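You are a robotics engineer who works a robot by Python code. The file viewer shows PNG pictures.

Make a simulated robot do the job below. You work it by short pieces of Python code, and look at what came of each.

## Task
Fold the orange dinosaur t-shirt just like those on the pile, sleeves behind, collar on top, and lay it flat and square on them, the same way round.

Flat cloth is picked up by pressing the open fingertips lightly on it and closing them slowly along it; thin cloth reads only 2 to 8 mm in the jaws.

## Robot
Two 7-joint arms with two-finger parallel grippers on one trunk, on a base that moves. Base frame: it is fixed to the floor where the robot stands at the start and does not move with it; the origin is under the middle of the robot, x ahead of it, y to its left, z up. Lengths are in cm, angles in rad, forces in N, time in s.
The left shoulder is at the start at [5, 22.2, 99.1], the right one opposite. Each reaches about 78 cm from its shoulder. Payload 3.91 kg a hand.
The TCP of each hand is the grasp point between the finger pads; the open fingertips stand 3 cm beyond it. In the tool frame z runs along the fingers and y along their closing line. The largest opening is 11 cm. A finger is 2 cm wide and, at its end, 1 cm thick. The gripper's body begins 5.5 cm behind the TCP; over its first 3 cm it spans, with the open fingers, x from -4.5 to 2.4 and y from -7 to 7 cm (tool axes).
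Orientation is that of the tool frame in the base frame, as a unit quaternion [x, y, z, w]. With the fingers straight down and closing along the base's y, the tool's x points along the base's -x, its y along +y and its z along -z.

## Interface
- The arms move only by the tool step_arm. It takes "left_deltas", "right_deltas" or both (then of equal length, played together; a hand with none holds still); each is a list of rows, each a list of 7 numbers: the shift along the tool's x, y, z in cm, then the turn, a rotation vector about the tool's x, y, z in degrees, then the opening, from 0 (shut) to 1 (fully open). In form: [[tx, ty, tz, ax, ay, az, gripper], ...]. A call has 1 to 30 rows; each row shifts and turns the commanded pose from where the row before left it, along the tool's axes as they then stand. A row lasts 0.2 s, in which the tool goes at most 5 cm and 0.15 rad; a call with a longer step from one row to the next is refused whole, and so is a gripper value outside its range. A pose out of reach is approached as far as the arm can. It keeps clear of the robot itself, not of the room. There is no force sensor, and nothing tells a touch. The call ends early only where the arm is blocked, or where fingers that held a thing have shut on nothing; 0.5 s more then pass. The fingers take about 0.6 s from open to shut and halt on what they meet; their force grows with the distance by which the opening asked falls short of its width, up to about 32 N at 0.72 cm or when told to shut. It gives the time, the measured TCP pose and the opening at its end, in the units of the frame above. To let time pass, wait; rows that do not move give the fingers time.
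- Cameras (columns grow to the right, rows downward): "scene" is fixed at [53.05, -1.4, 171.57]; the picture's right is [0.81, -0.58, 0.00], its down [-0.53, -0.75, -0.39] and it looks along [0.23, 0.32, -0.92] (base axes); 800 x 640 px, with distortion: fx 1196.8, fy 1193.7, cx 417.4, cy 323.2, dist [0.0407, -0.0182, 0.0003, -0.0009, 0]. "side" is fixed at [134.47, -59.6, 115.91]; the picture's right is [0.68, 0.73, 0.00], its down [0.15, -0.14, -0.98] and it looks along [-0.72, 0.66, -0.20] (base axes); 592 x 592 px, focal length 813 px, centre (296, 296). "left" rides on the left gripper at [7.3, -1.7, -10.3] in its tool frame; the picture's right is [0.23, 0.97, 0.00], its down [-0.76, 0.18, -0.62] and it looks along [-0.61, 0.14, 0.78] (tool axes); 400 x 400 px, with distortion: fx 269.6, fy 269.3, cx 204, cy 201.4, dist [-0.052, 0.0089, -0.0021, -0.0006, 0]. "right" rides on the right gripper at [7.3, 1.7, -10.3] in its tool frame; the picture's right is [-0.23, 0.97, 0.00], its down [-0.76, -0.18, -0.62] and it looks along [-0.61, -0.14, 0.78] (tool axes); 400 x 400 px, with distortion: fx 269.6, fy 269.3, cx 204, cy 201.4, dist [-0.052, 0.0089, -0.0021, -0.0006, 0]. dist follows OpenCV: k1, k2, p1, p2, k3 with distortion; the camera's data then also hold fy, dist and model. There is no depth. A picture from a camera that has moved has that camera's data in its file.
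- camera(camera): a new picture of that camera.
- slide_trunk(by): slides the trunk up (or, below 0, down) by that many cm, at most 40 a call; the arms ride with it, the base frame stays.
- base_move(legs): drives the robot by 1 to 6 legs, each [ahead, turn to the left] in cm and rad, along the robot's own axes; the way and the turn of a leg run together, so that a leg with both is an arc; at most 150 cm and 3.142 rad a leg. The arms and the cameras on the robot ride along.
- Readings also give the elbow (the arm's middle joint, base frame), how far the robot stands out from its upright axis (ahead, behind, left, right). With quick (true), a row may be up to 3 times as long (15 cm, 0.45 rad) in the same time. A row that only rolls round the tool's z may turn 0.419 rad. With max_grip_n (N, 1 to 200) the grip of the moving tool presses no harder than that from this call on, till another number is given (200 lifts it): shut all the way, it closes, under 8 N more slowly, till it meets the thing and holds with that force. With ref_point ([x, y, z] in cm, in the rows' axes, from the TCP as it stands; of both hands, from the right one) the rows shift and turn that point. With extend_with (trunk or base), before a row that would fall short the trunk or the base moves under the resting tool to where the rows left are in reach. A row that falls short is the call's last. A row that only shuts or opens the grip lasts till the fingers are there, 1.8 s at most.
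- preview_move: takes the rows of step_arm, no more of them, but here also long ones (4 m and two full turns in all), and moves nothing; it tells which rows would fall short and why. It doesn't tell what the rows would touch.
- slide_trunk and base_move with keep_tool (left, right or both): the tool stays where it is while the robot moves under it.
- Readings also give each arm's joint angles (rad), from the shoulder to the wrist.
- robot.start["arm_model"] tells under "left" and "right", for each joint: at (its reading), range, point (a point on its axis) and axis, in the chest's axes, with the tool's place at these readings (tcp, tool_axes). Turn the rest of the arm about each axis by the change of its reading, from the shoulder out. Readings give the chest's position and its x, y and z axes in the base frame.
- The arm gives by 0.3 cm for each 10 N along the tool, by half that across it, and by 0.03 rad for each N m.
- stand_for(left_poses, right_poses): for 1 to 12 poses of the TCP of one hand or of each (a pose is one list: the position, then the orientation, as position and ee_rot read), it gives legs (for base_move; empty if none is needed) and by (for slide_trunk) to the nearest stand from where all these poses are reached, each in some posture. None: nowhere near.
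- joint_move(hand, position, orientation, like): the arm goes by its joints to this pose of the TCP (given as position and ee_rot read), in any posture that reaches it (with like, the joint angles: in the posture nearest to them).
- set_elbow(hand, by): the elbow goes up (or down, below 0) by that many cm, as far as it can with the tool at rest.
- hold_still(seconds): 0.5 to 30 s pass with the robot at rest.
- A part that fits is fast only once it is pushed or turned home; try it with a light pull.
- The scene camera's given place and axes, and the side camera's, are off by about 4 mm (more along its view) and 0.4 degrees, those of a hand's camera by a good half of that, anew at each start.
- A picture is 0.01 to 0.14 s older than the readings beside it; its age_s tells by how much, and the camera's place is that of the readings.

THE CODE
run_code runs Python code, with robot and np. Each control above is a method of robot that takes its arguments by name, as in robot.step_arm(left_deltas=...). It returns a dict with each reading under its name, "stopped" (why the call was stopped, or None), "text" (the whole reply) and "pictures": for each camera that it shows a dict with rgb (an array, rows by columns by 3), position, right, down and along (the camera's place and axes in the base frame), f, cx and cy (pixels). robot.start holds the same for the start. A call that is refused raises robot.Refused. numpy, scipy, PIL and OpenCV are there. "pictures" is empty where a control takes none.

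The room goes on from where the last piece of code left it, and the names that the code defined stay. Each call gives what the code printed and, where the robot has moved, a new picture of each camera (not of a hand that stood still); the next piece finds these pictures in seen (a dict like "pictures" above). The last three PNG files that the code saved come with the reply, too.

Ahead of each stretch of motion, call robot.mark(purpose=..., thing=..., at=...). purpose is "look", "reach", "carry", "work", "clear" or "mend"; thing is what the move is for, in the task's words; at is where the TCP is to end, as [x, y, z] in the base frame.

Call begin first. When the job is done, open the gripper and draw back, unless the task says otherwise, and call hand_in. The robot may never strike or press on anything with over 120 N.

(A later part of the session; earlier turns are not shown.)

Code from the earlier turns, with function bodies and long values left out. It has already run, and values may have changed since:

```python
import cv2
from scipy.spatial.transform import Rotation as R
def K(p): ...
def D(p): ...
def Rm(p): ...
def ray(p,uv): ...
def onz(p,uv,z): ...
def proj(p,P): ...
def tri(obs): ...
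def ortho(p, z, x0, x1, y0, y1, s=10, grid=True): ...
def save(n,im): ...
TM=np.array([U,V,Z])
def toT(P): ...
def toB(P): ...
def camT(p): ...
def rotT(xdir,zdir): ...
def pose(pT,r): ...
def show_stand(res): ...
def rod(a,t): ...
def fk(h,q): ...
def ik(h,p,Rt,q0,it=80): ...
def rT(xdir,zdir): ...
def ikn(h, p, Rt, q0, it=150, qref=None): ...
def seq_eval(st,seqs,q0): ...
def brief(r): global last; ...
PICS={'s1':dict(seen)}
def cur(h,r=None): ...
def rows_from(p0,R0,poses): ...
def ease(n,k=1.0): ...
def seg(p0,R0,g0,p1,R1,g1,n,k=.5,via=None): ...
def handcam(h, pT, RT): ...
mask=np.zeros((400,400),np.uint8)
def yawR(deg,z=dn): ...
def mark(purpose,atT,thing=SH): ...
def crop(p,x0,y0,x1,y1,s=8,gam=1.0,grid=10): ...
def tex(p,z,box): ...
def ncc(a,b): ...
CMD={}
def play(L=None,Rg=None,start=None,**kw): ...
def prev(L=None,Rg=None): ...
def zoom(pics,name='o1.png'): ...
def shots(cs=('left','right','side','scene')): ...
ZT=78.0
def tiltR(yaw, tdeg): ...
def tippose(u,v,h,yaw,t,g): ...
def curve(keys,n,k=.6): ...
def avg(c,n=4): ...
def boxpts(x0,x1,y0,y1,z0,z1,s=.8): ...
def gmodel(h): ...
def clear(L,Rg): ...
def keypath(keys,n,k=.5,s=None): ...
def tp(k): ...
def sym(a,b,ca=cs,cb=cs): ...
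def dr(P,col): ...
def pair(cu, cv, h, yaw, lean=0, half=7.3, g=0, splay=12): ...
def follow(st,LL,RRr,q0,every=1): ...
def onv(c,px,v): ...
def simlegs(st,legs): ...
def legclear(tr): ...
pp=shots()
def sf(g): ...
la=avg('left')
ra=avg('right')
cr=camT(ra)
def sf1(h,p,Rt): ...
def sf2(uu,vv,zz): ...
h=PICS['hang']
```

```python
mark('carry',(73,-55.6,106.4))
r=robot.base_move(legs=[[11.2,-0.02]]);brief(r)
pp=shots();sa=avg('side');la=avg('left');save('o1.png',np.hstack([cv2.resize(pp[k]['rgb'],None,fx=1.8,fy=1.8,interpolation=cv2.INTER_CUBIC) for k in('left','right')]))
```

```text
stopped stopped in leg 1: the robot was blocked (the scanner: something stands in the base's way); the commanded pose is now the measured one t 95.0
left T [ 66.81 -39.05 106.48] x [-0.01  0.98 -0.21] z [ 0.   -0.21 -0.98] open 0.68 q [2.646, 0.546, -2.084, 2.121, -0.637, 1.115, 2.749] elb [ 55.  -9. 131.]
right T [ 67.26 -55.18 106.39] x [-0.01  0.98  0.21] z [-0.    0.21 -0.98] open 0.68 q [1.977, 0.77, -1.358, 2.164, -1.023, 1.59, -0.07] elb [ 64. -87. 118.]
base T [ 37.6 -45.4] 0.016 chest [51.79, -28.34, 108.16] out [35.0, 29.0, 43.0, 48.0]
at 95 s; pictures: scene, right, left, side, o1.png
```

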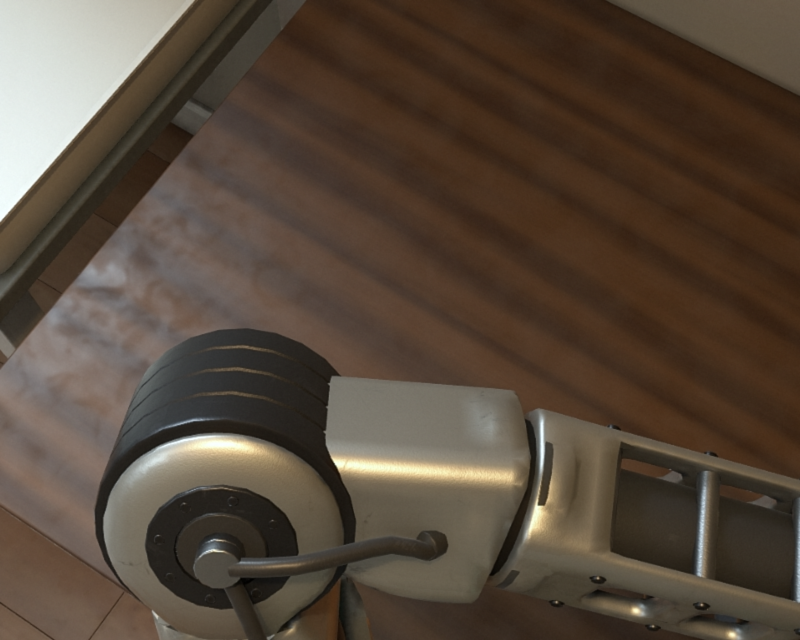

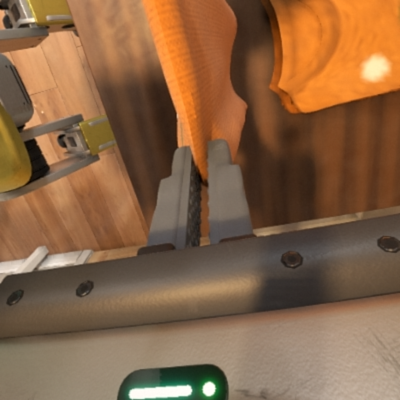

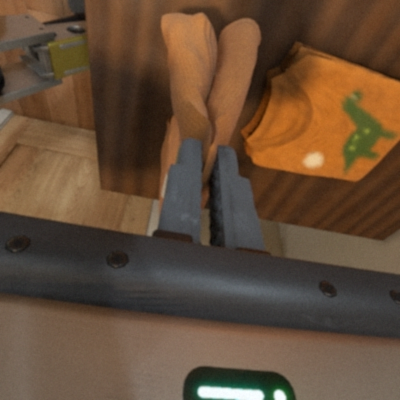

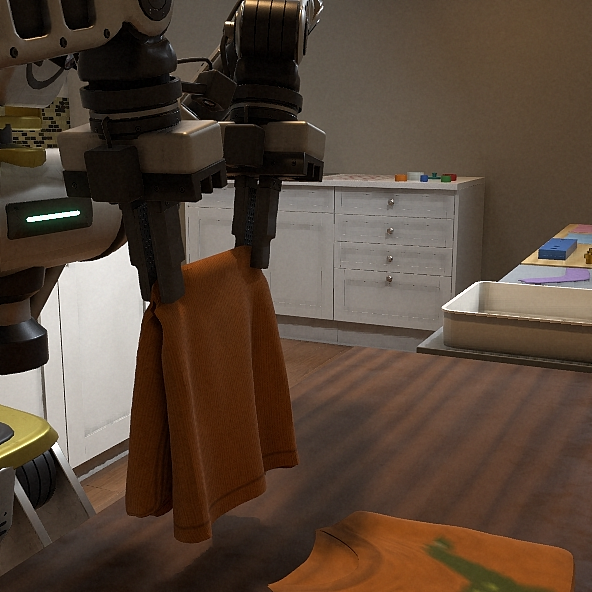

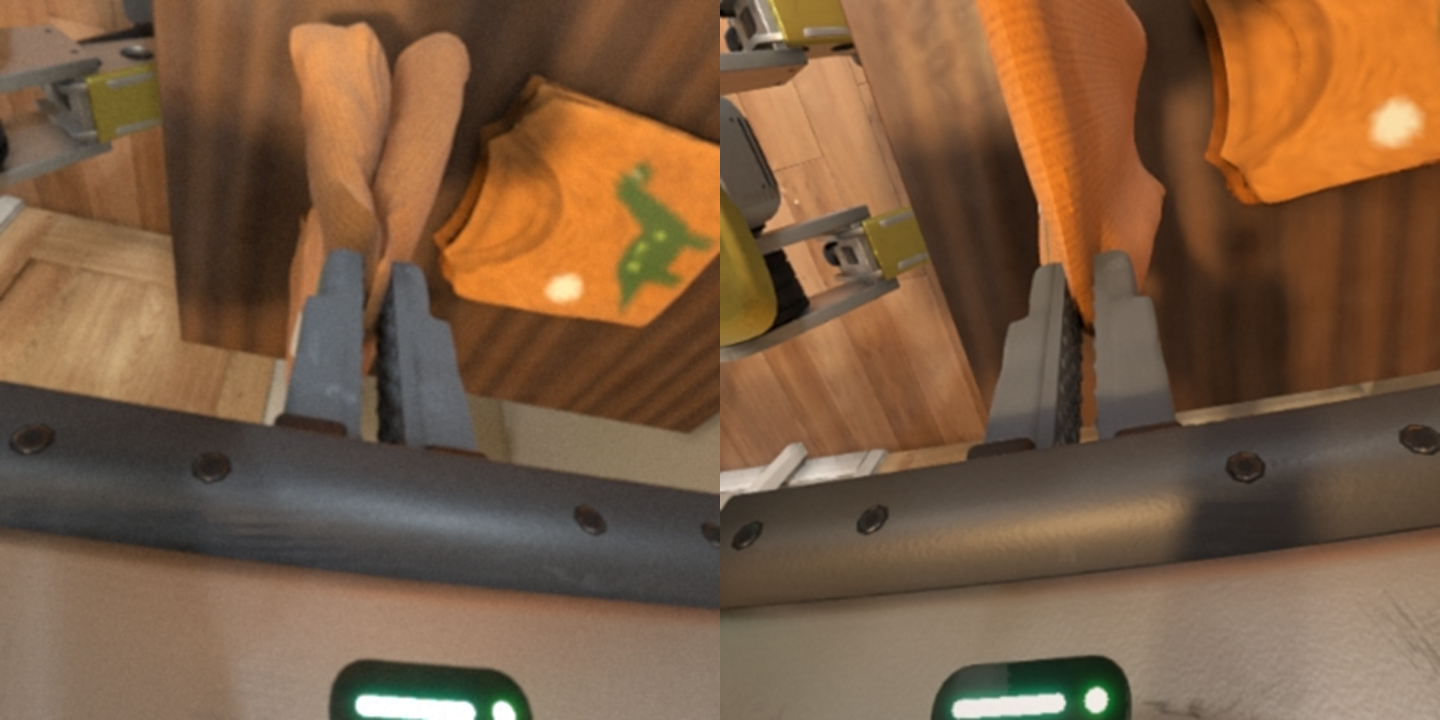

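```python
PICS['s4']=dict(pp,side=sa,left=la)
for h in('left','right'): CMD[h]=cur(h)
tipc=np.mean([cur(h)[0]+3*cur(h)[1][:,2] for h in('left','right')],0);print(tipc,[cur(h)[0]+3*cur(h)[1][:,2] for h in('left','right')])
HP=3.45
keys=[(tipc[0],tipc[1],tipc[2]-ZT,91.3,0),(72,-48.2,HP+20.4,91.2,0),(76,-48.5,HP+18.7,91,0),(80,-48.45,HP+16.5,91,2),(85,-48.3,HP+12.1,91,6),(90,-48.2,HP+7.0,91,8),(93.3,-48.1,HP+3.7,91,7),(95.4,-48.05,HP+2.0,91,6)]
kp=keypath(keys,22,.6)
ps=[pair(a,b,c,d,e,half=7.45) for a,b,c,d,e in kp];L=[p[0] for p in ps];Rg=[p[1] for p in ps]
print(L[0][0],Rg[0][0]);t=prev(L,Rg)
for ln in(4,6,8):
    g=pair(96.2,-48.05,HP+1.7,91,ln,half=7.45);prev(L+[g[0]],Rg+[g[1]])
save('o1.png',np.hstack([ortho(camT(q),81.4,66,102,-62,-34,14) for q in(la,pp['right'],PICS['pile1'])]))
```

```text
[ 67.03132257 -47.12672656 103.50217153] [array([ 66.81791437, -39.69131115, 103.54947113]), array([ 67.24473076, -54.56214196, 103.45487193])]
[ 67.55253375 -39.25566446 106.23218977] [ 67.91746709 -55.39901032 106.23218977]
preview: every row is in reach
preview: every row is in reach
preview: every row is in reach
preview: every row is in reach
at 95 s; pictures: scene, side, o1.png
```

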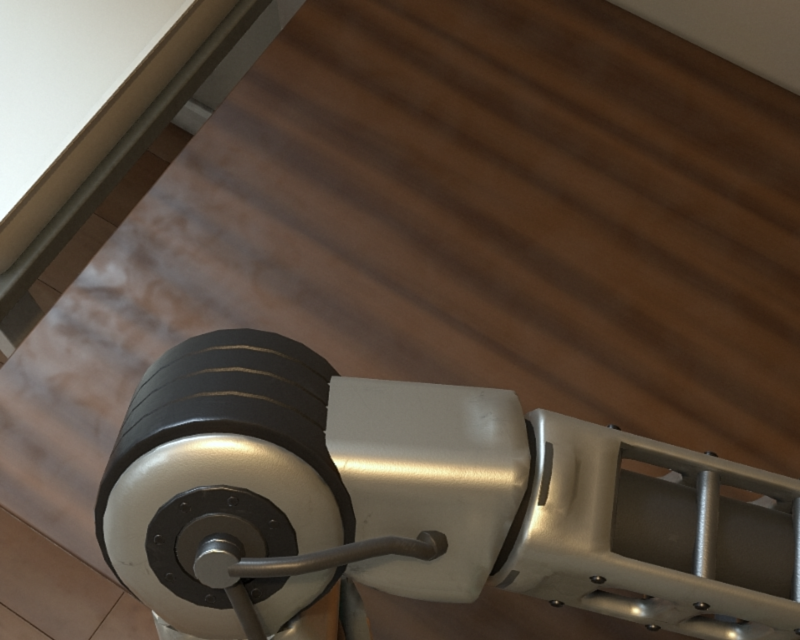

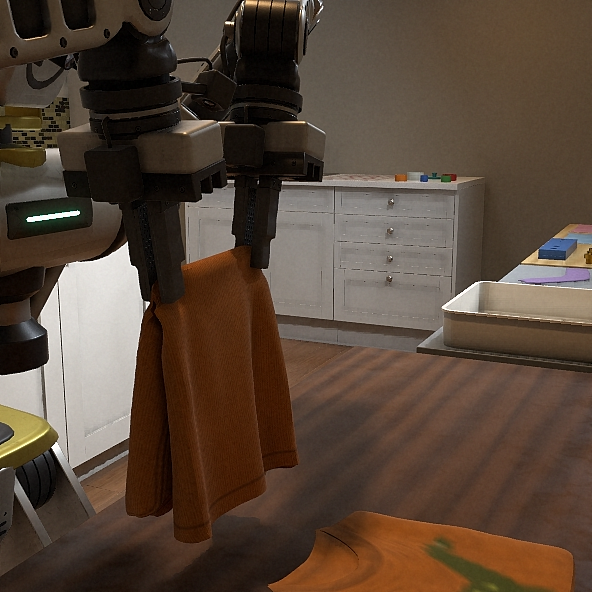

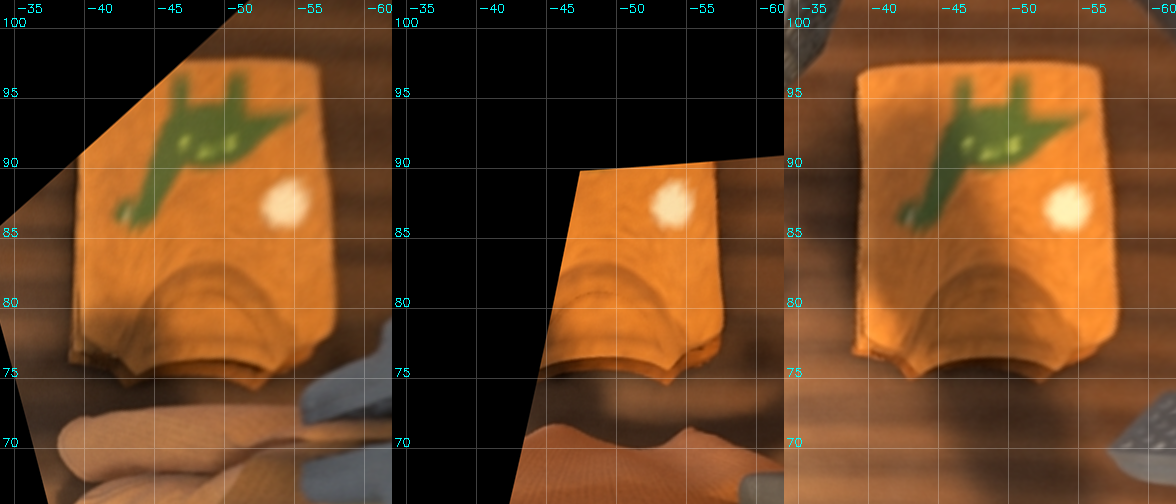

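```python
mark('carry',Rg[-1][0]);r=play(L,Rg)
pp=shots();sa=avg('side');la=avg('left');ra=avg('right')
save('o1.png',crop(sa,230,420,592,592,3,.6,20))
save('o2.png',np.hstack([cv2.resize(q['rgb'],None,fx=1.8,fy=1.8,interpolation=cv2.INTER_CUBIC) for q in(la,ra)]))
```

```text
stopped None t 99.8
left T [ 95.44 -39.97  86.45] x [-0.04  0.98 -0.21] z [-0.11 -0.21 -0.97] open 0.7 q [1.691, 0.01, -2.187, 0.625, -0.74, 1.332, 2.025] elb [ 72. -24. 111.]
right T [ 95.7  -56.13  86.5 ] x [0.   0.98 0.2 ] z [-0.11  0.2  -0.97] open 0.7 q [1.517, 0.257, -1.585, 0.775, -1.356, 1.508, -1.058] elb [ 72. -73. 107.]
base T [ 37.6 -45.4] 0.016 chest [51.73, -28.36, 108.21] out [65.0, 29.0, 29.0, 34.0]
at 100 s; pictures: scene, right, left, side, o1.png, o2.png
```

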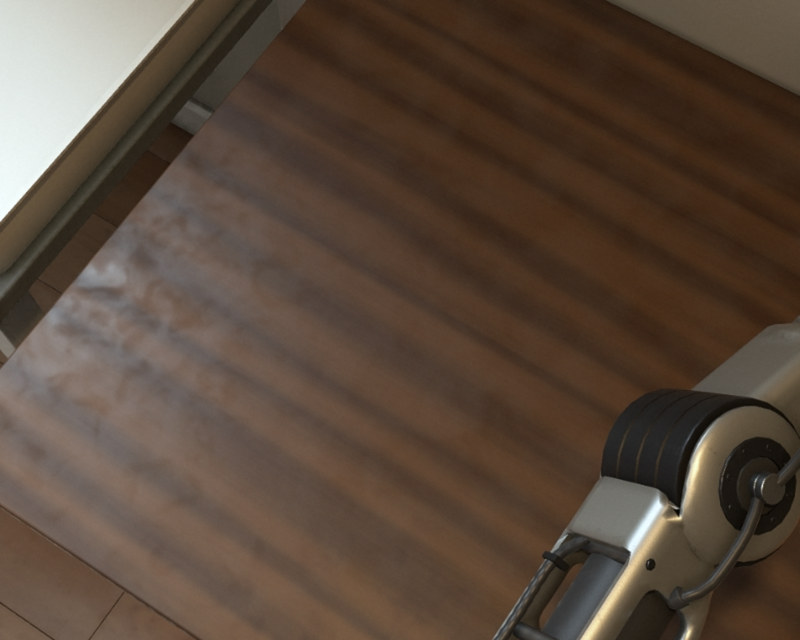

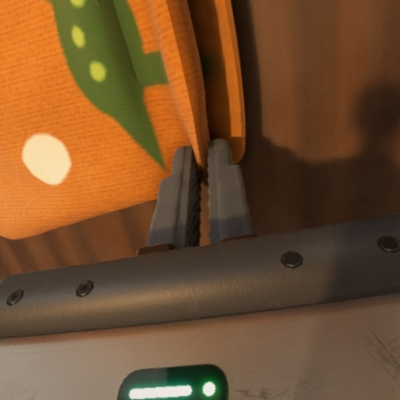

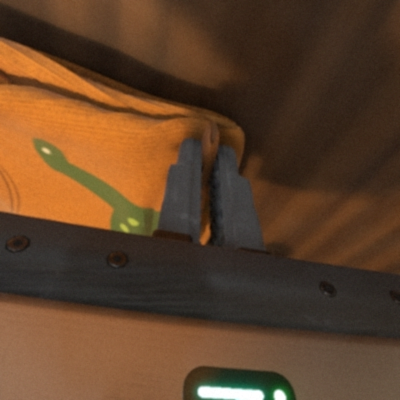

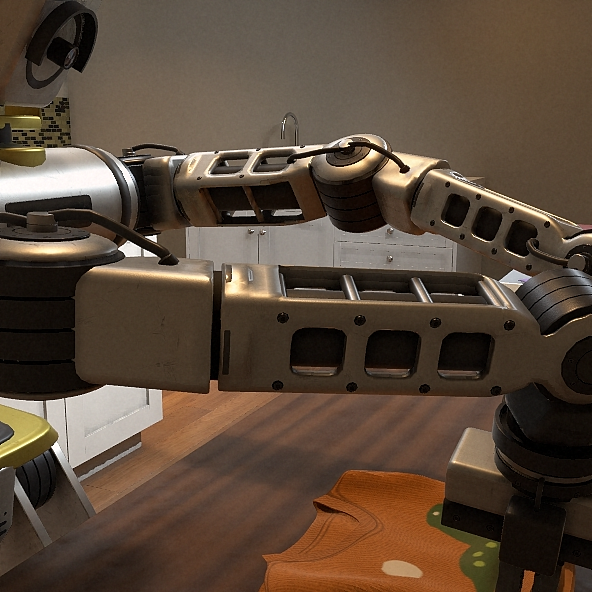

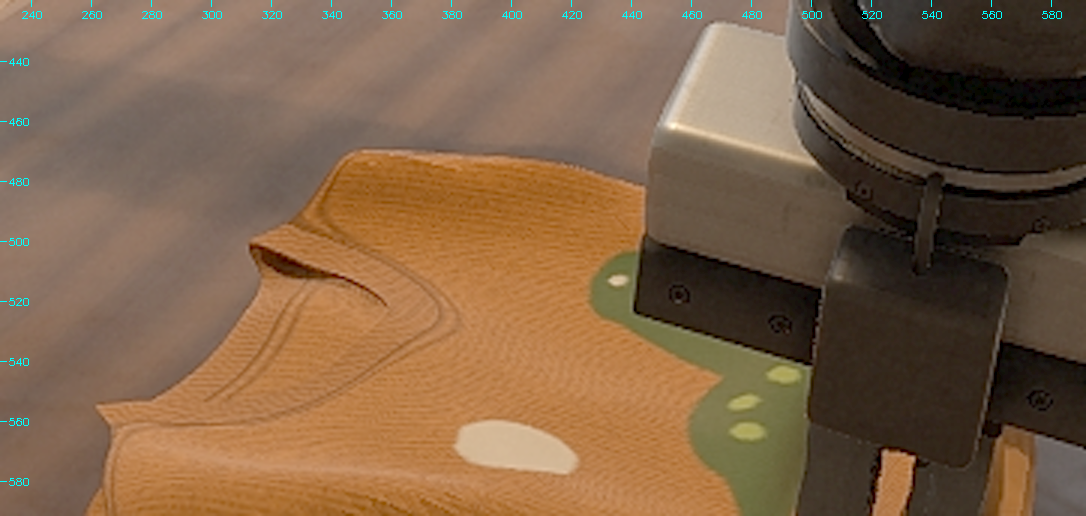

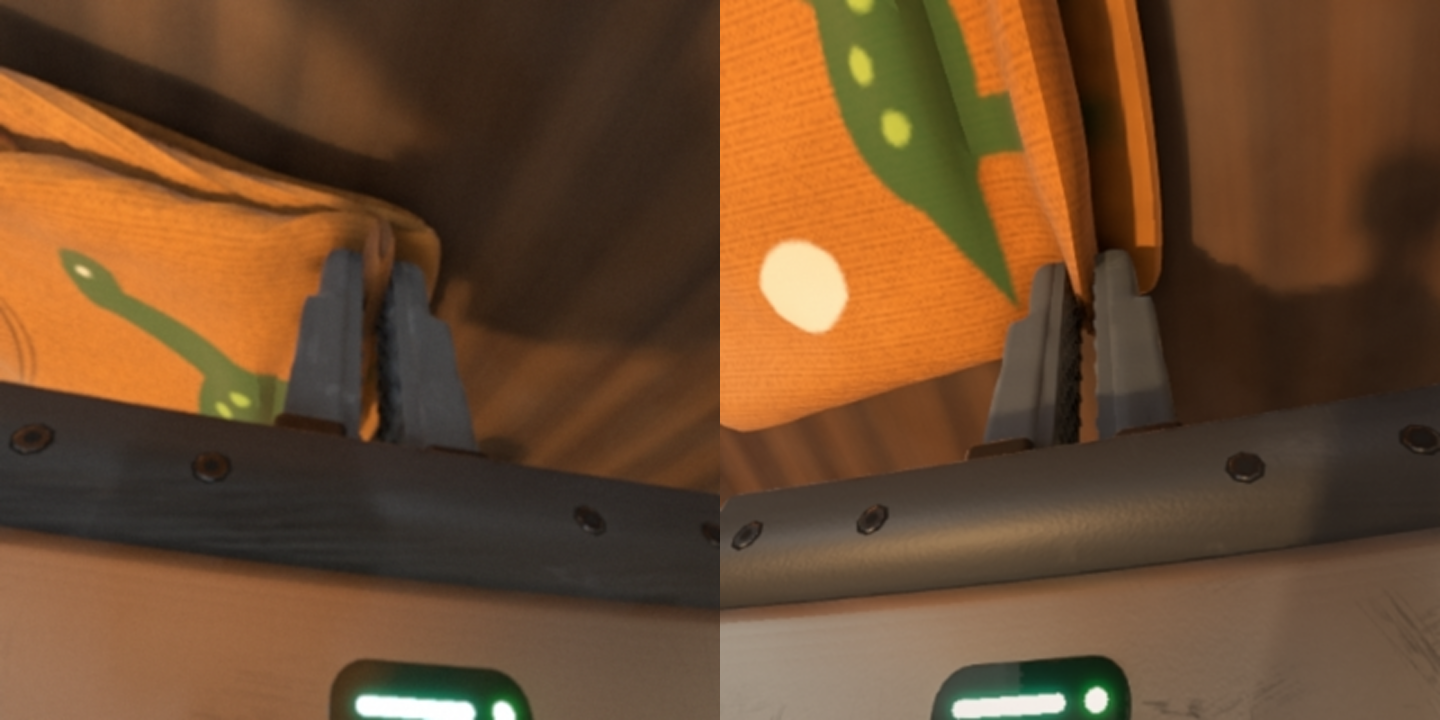

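```python
PICS['laid']=dict(pp,side=sa,left=la,right=ra)
cs,cl,cr=camT(sa),camT(la),camT(ra)
print('sun',tri([(cs,(402,569)),(cr,(47,159.5))]))
print('eye',tri([(cs,(436,513.5)),(cl,(46.5,150.7))]))
print('dot1',tri([(cs,(479,563.5)),(cr,(98,71.5))]),'dot2',tri([(cs,(478,554)),(cr,(78.7,36.5))]))
for z in(83,84,85): print(z,'collar tips',np.round(onz(cs,[(313,501),(262,555)],z),1).tolist(),'shoulder L',np.round(onz(cs,[(346,471)],z),1))
save('o1.png',np.hstack([ortho(cl,81.4,72,102,-62,-32,14),ortho(cr,81.4,72,102,-62,-32,14),ortho(cr,84,72,102,-62,-32,14)]))
save('o2.png',crop(la,0,10,270,220,4,.7,20))
```

```text
sun (array([ 86.34378498, -53.60294237,  84.67932734]), [np.float64(0.08), np.float64(0.08)])
eye (array([ 85.87283192, -42.90403548,  84.13948921]), [np.float64(0.05), np.float64(0.05)])
dot1 (array([ 91.13228968, -49.89654727,  84.37632522]), [np.float64(0.09), np.float64(0.09)]) dot2 (array([ 90.67353259, -48.24004402,  84.21065298]), [np.float64(0.07), np.float64(0.07)])
83 collar tips [[74.5, -43.0, 83.0], [74.7, -53.4, 83.0]] shoulder L [[ 74.7 -35.5  83. ]]
84 collar tips [[75.3, -44.9, 84.0], [75.6, -55.0, 84.0]] shoulder L [[ 75.5 -37.6  84. ]]
85 collar tips [[76.2, -46.8, 85.0], [76.4, -56.6, 85.0]] shoulder L [[ 76.4 -39.8  85. ]]
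at 100 s; pictures: o1.png, o2.png
```

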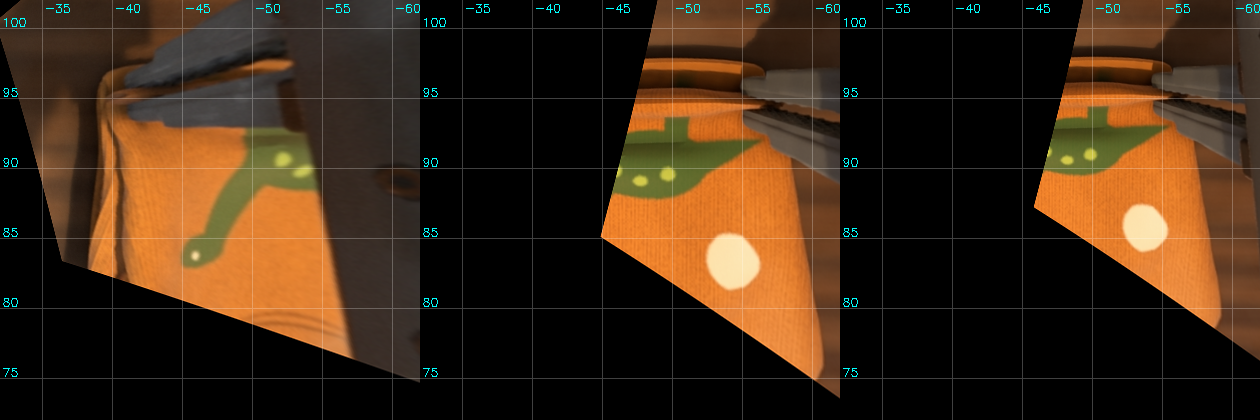

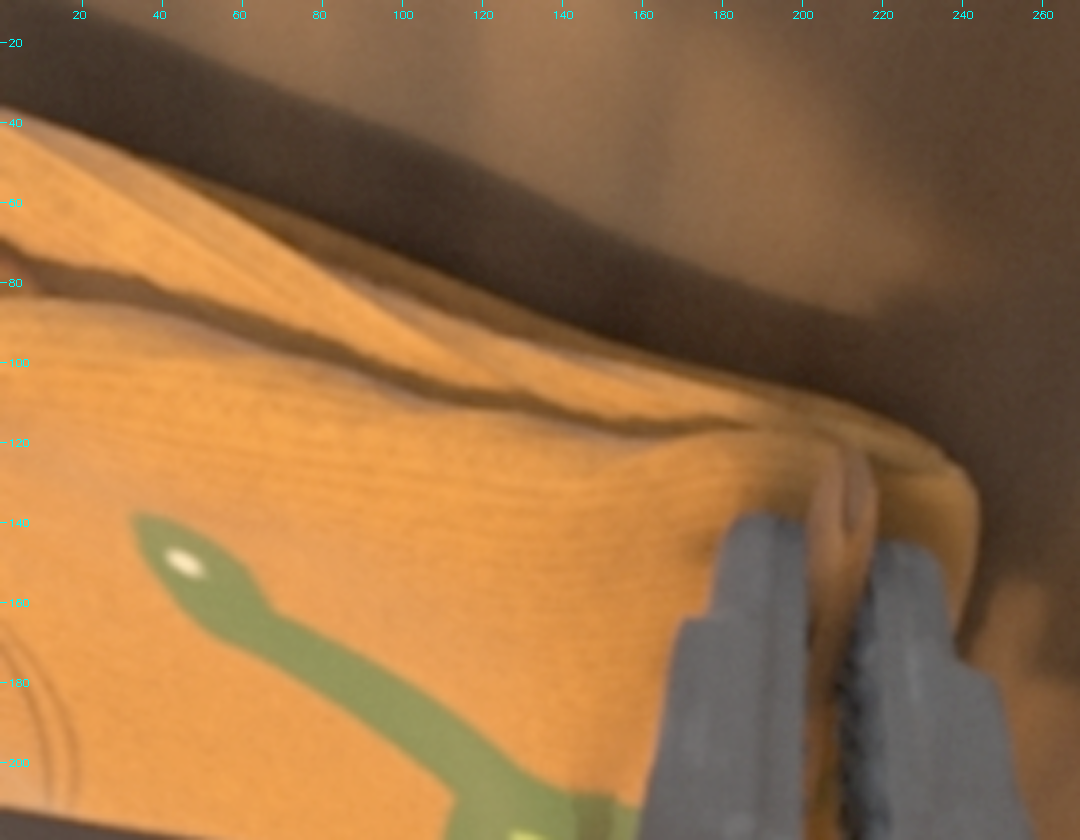

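```python
k1=[(95.8,1.85,7,0),(96.2,1.7,7.5,0)]
k2=[(96.7,1.8,6,1.8),(97.3,2.1,3.5,3.0),(97.5,3.2,1,3.0),(97.5,5.0,-1.5,3.0),(97.3,6.8,-4,3.0),(97.0,8.0,-6,3.0)]
def mk(ks): 
    ps=[pair(u,-48.2,HP+h,91,ln,half=7.45,g=w/11) for u,h,ln,w in ks];return [p[0] for p in ps],[p[1] for p in ps]
L,Rg=mk(k1+k2);t=prev(L,Rg)
if 'every row' in t:
    mark('carry',Rg[1][0]);r=play(L[:2],Rg[:2],start='cmd')
    mark('clear',Rg[-1][0]);r=play(L[2:],Rg[2:],start='cmd')
    pp=shots();sa=avg('side');la=avg('left');ra=avg('right')
    save('o1.png',crop(sa,230,420,592,592,3,.6,20))
    save('o2.png',np.hstack([cv2.resize(q['rgb'],None,fx=1.8,fy=1.8,interpolation=cv2.INTER_CUBIC) for q in(la,ra)]))
```

```text
preview: every row is in reach
stopped None t 100.8
left T [ 96.26 -40.11  86.29] x [-0.05  0.98 -0.21] z [-0.12 -0.21 -0.97] open 0.7 q [1.621, -0.079, -2.18, 0.393, -0.73, 1.438, 1.951] elb [ 72. -27. 108.]
right T [ 96.5  -56.28  86.3 ] x [0.01 0.98 0.21] z [-0.13  0.21 -0.97] open 0.73 q [1.51, 0.188, -1.578, 0.621, -1.34, 1.543, -1.14] elb [ 72. -71. 106.]
base T [ 37.6 -45.4] 0.016 chest [51.69, -28.37, 108.2] out [66.0, 29.0, 29.0, 32.0]
stopped None t 102.5
left T [ 96.51 -40.19  92.39] x [ 0.01  0.98 -0.21] z [ 0.11 -0.21 -0.97] open 3.0 q [1.897, 0.113, -2.203, 0.935, -0.824, 1.122, 2.157] elb [ 71. -21. 117.]
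right T [ 96.79 -56.33  92.39] x [-0.04  0.98  0.21] z [ 0.1   0.21 -0.97] open 3.02 q [1.623, 0.387, -1.573, 1.044, -1.433, 1.401, -0.93] elb [ 71. -77. 110.]
base T [ 37.6 -45.4] 0.016 chest [51.8, -28.34, 108.2] out [64.0, 29.0, 32.0, 38.0]
at 102 s; pictures: scene, right, left, side, o1.png, o2.png
```

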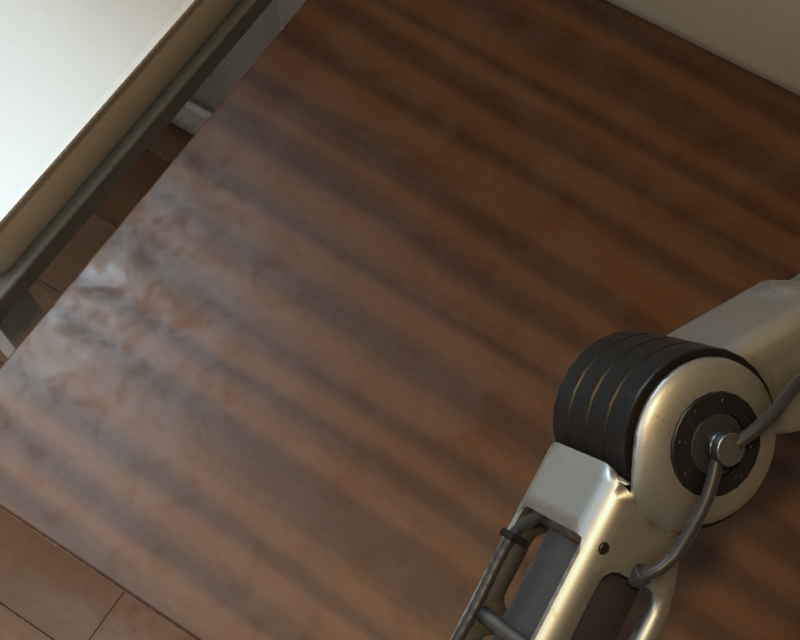

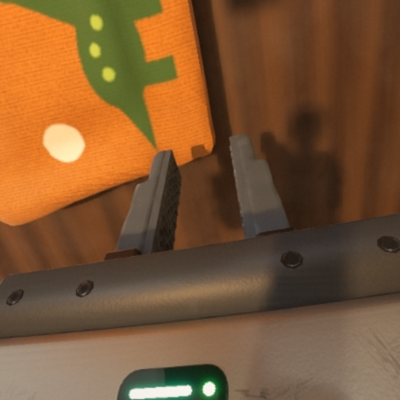

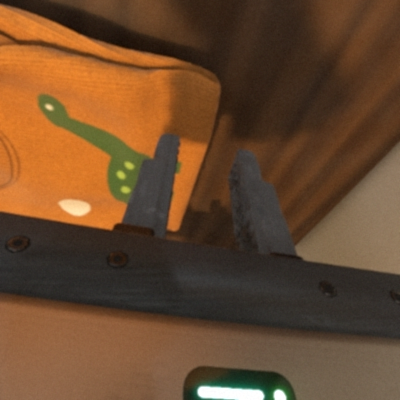

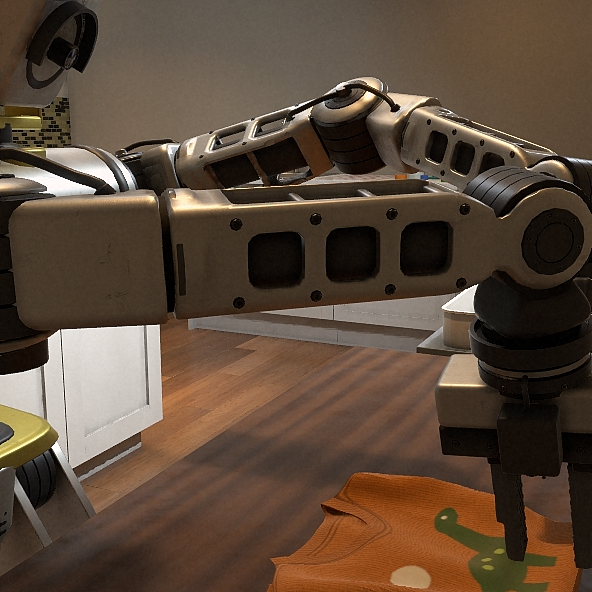

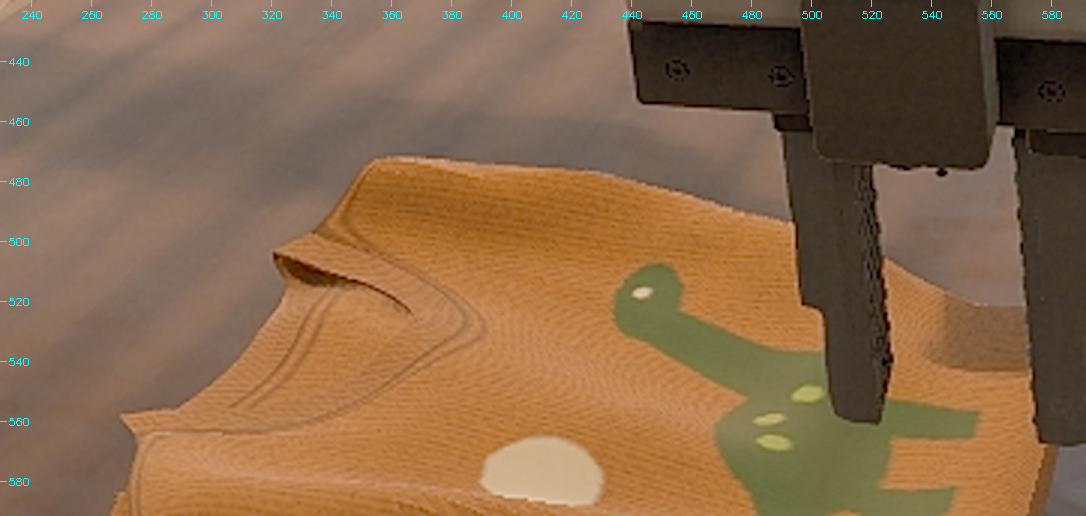

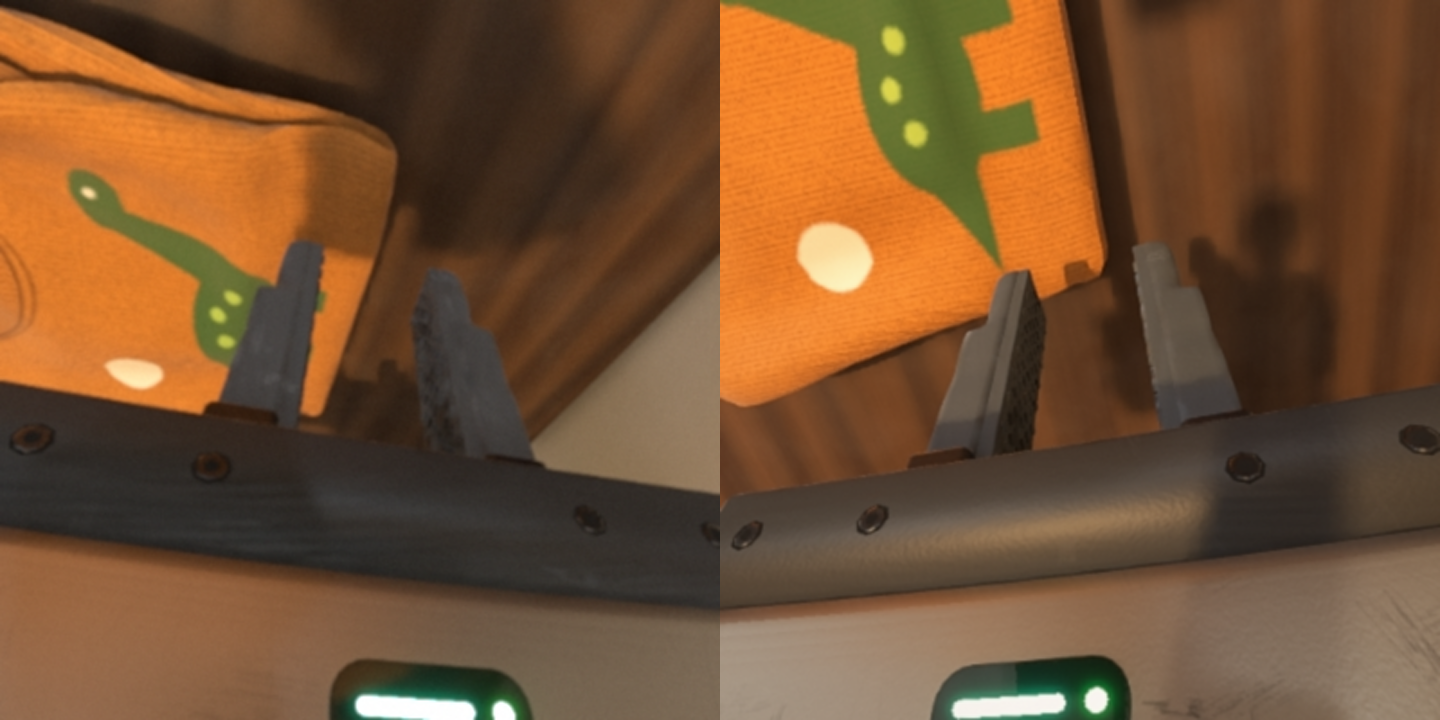

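```python
PICS['rel']=dict(pp,side=sa,left=la,right=ra)
cs,cl,cr=camT(sa),camT(la),camT(ra)
def T3(n,obs):
    X,e=tri(obs);print(n,np.round(X,1),[float(a) for a in e])
T3('sun',[(cs,(410,577)),(cr,(64,143))])
T3('eye',[(cs,(443.7,517.5)),(cl,(49.3,107))])
T3('dot1',[(cs,(487.5,567.3)),(cr,(108.7,74.3)),(cl,(125.5,190))]);T3('dot2',[(cs,(486,559.5)),(cr,(95.3,50.3)),(cl,(121,175))]);T3('dot3',[(cs,(499,551)),(cr,(96,22.5)),(cl,(129.3,165.5))])
T3('far right corner',[(cr,(213,151)),(cl,(177.5,230))])
T3('foot',[(cs,(547,582)),(cr,(173.5,56))])
save('o1.png',np.hstack([ortho(cl,83.5,72,102,-62,-32,14),ortho(cr,83.5,72,102,-62,-32,14),ortho(cs,84,72,102,-62,-32,14)]))
```

```text
sun [ 87.1 -53.6  84.2] [0.16, 0.16]
eye [ 86.6 -43.   84. ] [0.1, 0.1]
dot1 [ 91.9 -50.1  84.5] [0.2, 0.15, 0.12]
dot2 [ 91.5 -48.5  84.2] [0.2, 0.15, 0.11]
dot3 [ 92.2 -47.1  84.3] [0.19, 0.13, 0.11]
far right corner [ 97.8 -56.6  84.1] [0.05, 0.05]
foot [ 96.2 -49.9  84.2] [0.24, 0.24]
at 102 s; pictures: o1.png
```

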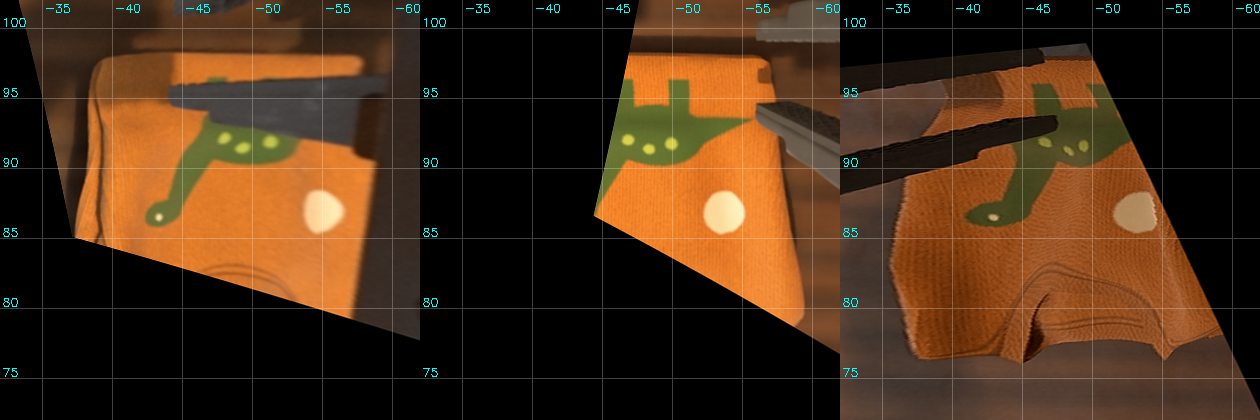

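```python
maskL=np.zeros((400,400),np.uint8);maskL[:,:]=mask[:,::-1]
pc=np.array([(a,b,z) for a in np.linspace(74.5,98.5,5) for b in np.linspace(-37.5,-59.5,5) for z in(80,85)])
def vis(h,p,Rt):
    uv=np.round(proj(handcam(h,p,Rt),pc)).astype(int);ok=(uv>=0).all(1)&(uv<400).all(1);m=(mask if h=='right' else maskL)
    return np.mean([o and m[b,a]>0 for o,(a,b) in zip(ok,uv)])
bl=sorted([(-round(vis('left',(u,v,z),yawR(90,(f,-s,-1))),2),z,u,v,f,s) for u in(74,78,82) for v in(-26,-30,-34) for z in(100,104,108) for f in(0,.2,.35) for s in(0,.2,.35)]);print(bl[:6])
br=sorted([(-round(vis('right',(u,v,z),yawR(y,(f,s,-1))),2),z,u,v,y,f,s) for u in(64,68,72) for v in(-54,-58,-62) for z in(98,102,106) for y in(120,150) for f in(.2,.45) for s in(0,.2,.4)]);print(br[:8])
```

```text
[(np.float64(-1.0), 100, 78, -34, 0.35, 0.35), (np.float64(-1.0), 100, 78, -30, 0.35, 0.35), (np.float64(-1.0), 100, 82, -34, 0.2, 0.35), (np.float64(-1.0), 104, 74, -34, 0.35, 0.2), (np.float64(-1.0), 104, 74, -34, 0.35, 0.35), (np.float64(-1.0), 104, 74, -30, 0.35, 0.2)]
[(np.float64(-0.98), 106, 64, -54, 150, 0.45, 0.4), (np.float64(-0.96), 102, 72, -54, 150, 0.45, 0.4), (np.float64(-0.96), 106, 68, -54, 150, 0.45, 0.4), (np.float64(-0.94), 102, 64, -54, 150, 0.45, 0.4), (np.float64(-0.94), 102, 68, -54, 150, 0.45, 0.4), (np.float64(-0.94), 106, 64, -58, 150, 0.45, 0.4), (np.float64(-0.94), 106, 64, -54, 120, 0.45, 0.4), (np.float64(-0.94), 106, 64, -54, 150, 0.45, 0.2)]
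at 102 s; pictures: none, as the robot has not moved
```

```python
L=seg(*CMD['left'],3/11,(76,-31,103),yawR(90,(.35,-.3,-1)),1,14,.7,via=(91,-37,101))
Rg=seg(*CMD['right'],3/11,(68,-57,104),yawR(145,(.45,.38,-1)),1,14,.7,via=(88,-57,102))
print(clear(L,Rg));t=prev(L,Rg)
if 'every row' in t:
    mark('clear',Rg[-1][0]);r=play(L,Rg,start='cmd')
    pp=shots();sa=avg('side');la=avg('left');ra=avg('right')
    save('o1.png',crop(sa,230,420,592,592,3,.6,20))
    save('o2.png',np.hstack([crop(q,60,20,360,260,3,1,20) for q in(la,ra)]))
    save('o3.png',np.hstack([ortho(camT(la),84,70,102,-63,-33,14),ortho(camT(ra),84,70,102,-63,-33,14),ortho(camT(PICS['pile1']),81.4,70,102,-63,-33,14)]))
```

```text
[ 5.8  6.1  6.6  7.2  8.   9.  10.2 11.6 13.1 14.7 16.3 17.7 18.6 18.8]
preview: every row is in reach
stopped None t 105.7
left T [ 75.95 -30.97 102.97] x [ 0.09  0.96 -0.26] z [ 0.31 -0.27 -0.91] open 10.8 q [2.555, 0.843, -2.241, 2.187, -1.162, 0.965, 2.639] elb [ 54.  -2. 125.]
right T [ 67.95 -56.98 103.99] x [-0.78  0.62 -0.11] z [ 0.39  0.33 -0.86] open 10.99 q [1.958, 1.005, -1.353, 2.512, -1.417, 1.368, -0.897] elb [ 59. -92. 115.]
base T [ 37.6 -45.4] 0.016 chest [51.79, -28.33, 108.22] out [46.0, 29.0, 50.0, 52.0]
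at 106 s; pictures: scene, right, left, side, o1.png, o2.png, o3.png
```

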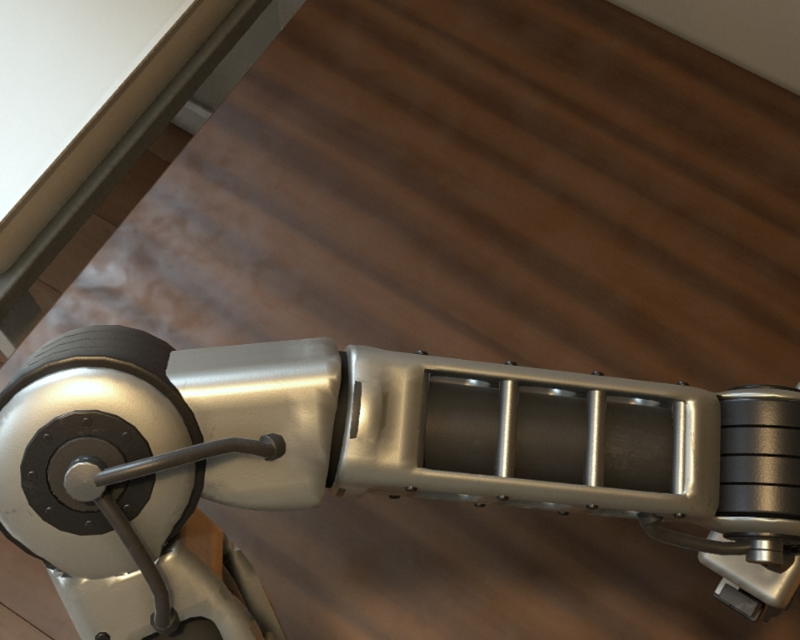

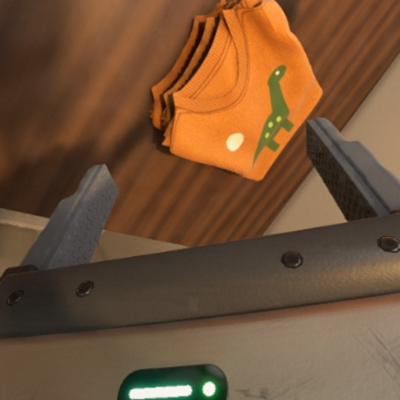

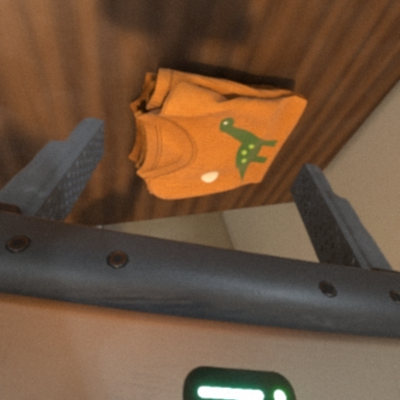

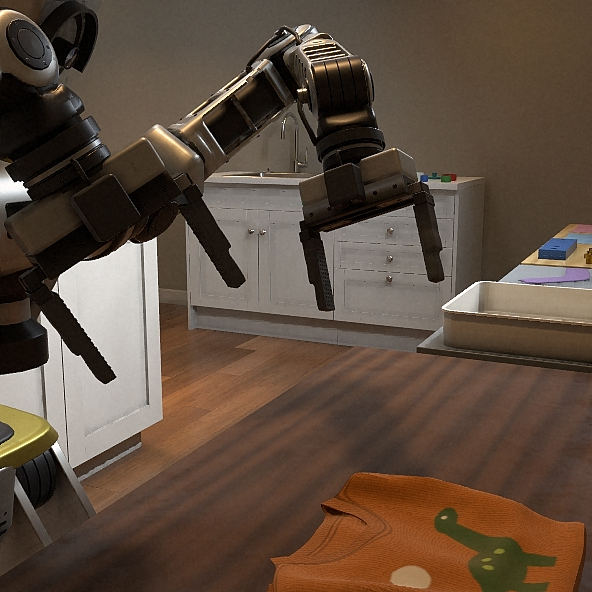

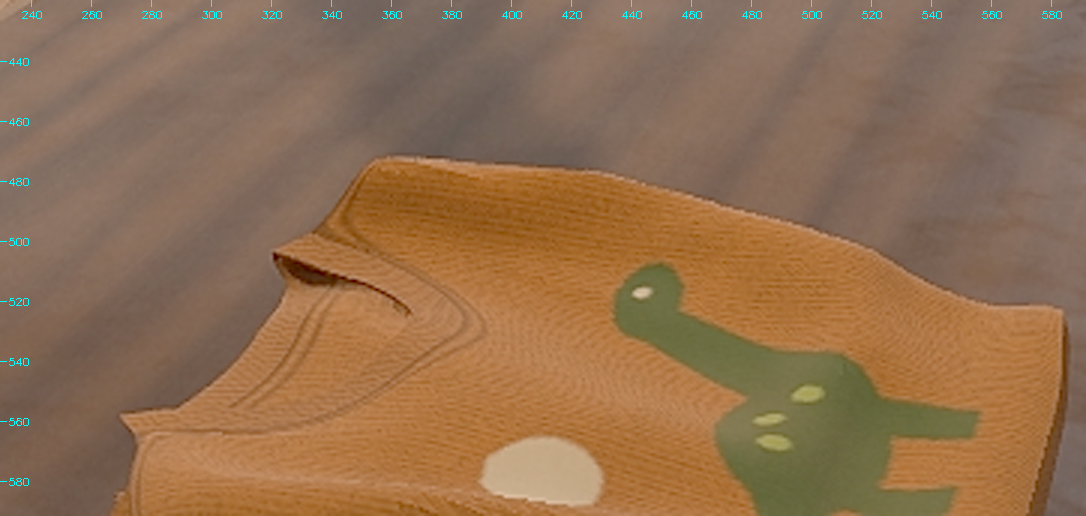

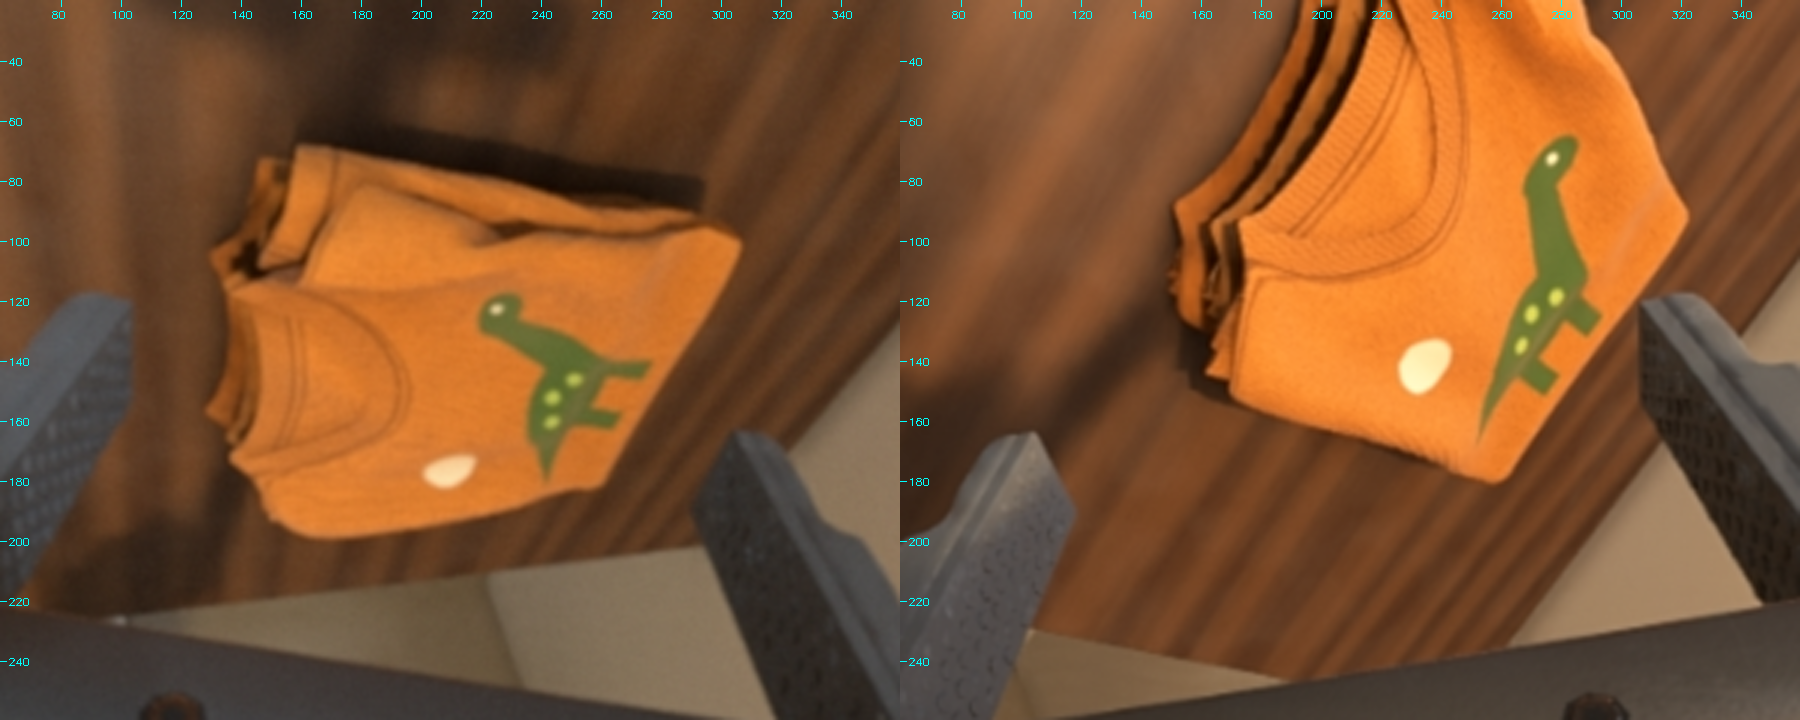

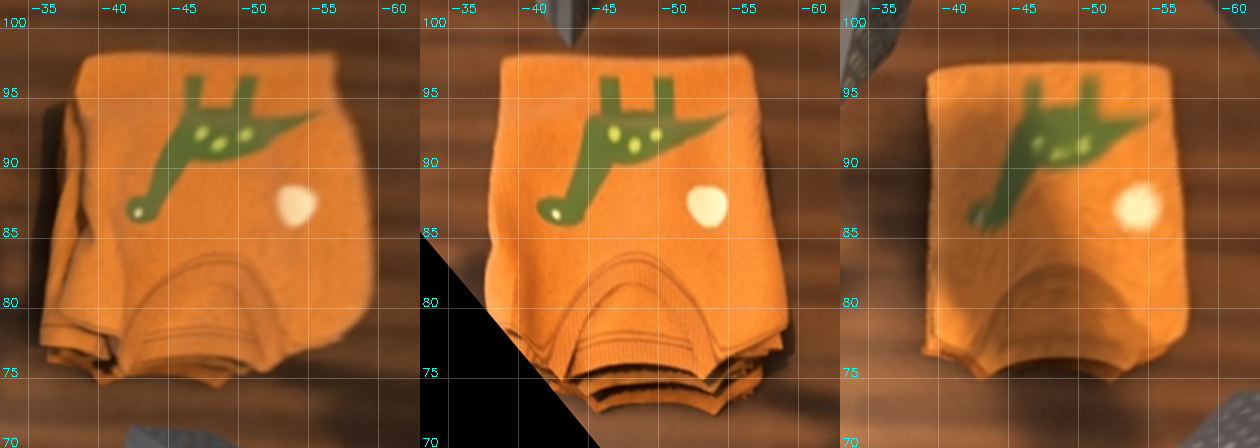

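```python
PICS['end1']=dict(pp,side=sa,left=la,right=ra)
cs,cl,cr=camT(sa),camT(la),camT(ra)
save('o1.png',np.hstack([crop(la,120,55,240,135,7,1,10),crop(ra,190,0,310,80,7,1,10)]))
T3('collar tip L',[(cs,(321,504.5)),(cl,(136.5,118))]);T3('collar tip R',[(cs,(270,558)),(cl,(136,173)),(cr,(173.5,94))])
T3('neck low',[(cs,(391.5,528)),(cl,(196,147))])
T3('far left',[(cs,(584,524)),(cl,(306,100)),(cr,(322,91))]);T3('far right',[(cl,(260,181)),(cr,(261,179))])
T3('shoulder R',[(cr,(170,152)),(cl,(158,197))])
# silhouette intersection: side camera's top outline against the right camera's left outline
def sil(c,pts):
    pts=np.array(pts,float);t=np.linspace(0,len(pts)-1,200);return ray(c,np.c_[np.interp(t,range(len(pts)),pts[:,0]),np.interp(t,range(len(pts)),pts[:,1])])
def cross(c1,p1,c2,p2):
    d2=sil(c2,p2);o1=c1['position'];o2=c2['position']
    for px in p1:
        d1=ray(c1,px)[0];n=np.cross(d1,d2);n/=np.linalg.norm(n,axis=1,keepdims=True);e=np.abs(n@(o2-o1));i=e.argmin()
        A=np.c_[d1,-d2[i]];s=np.linalg.lstsq(A,o2-o1,rcond=None)[0];print(px,np.round(o1+s[0]*d1,1),round(e[i],2))
side_top=[(354,473),(370,472),(400,475),(430,477),(460,486),(490,494),(520,503),(550,520),(582,523)]
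print('side x right');cross(cs,side_top,cr,[(275,0),(286,20),(290,30),(301,46),(310,68),(322,90)])
print('side x left ridge');cross(cs,side_top,cl,[(158,115),(180,116),(200,113),(222,104),(240,99),(270,98),(292,95),(305,98)])
```

```text
collar tip L [ 75.4 -43.   82.9] [0.11, 0.11]
collar tip R [ 75.5 -53.2  82.9] [0.2, 0.06, 0.16]
neck low [ 83.4 -47.   84.2] [0.14, 0.14]
far left [ 97.4 -38.9  84. ] [0.16, 0.13, 0.05]
far right [ 97.7 -56.1  84.3] [0.07, 0.07]
shoulder R [ 79.3 -59.4  83.4] [0.06, 0.06]
side x right
(354, 473) [ 77.3 -40.   85.1] 1.87
(370, 472) [ 78.4 -39.   85. ] 0.78
(400, 475) [ 81.1 -38.3  84.9] 0.01
(430, 477) [ 84.1 -38.9  85.5] 0.02
(460, 486) [ 86.8 -38.5  85. ] 0.02
(490, 494) [ 89.5 -38.8  84.9] 0.02
(520, 503) [ 92.1 -38.9  84.7] 0.02
(550, 520) [ 94.5 -38.2  83.3] 0.02
(582, 523) [ 97.1 -38.6  83.8] 0.01
side x left ridge
(354, 473) [ 77.5 -40.6  85.3] 0.02
(370, 472) [ 79.  -40.4  85.6] 0.04
(400, 475) [ 81.7 -40.1  85.7] 0.02
(430, 477) [ 84.2 -39.1  85.6] 0.0
(460, 486) [ 86.8 -38.6  85. ] 0.04
(490, 494) [ 89.4 -38.5  84.8] 0.03
(520, 503) [ 92.  -38.5  84.5] 0.03
(550, 520) [ 94.6 -38.7  83.6] 0.03
(582, 523) [ 97.1 -38.7  83.8] 0.02
at 106 s; pictures: o1.png
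```

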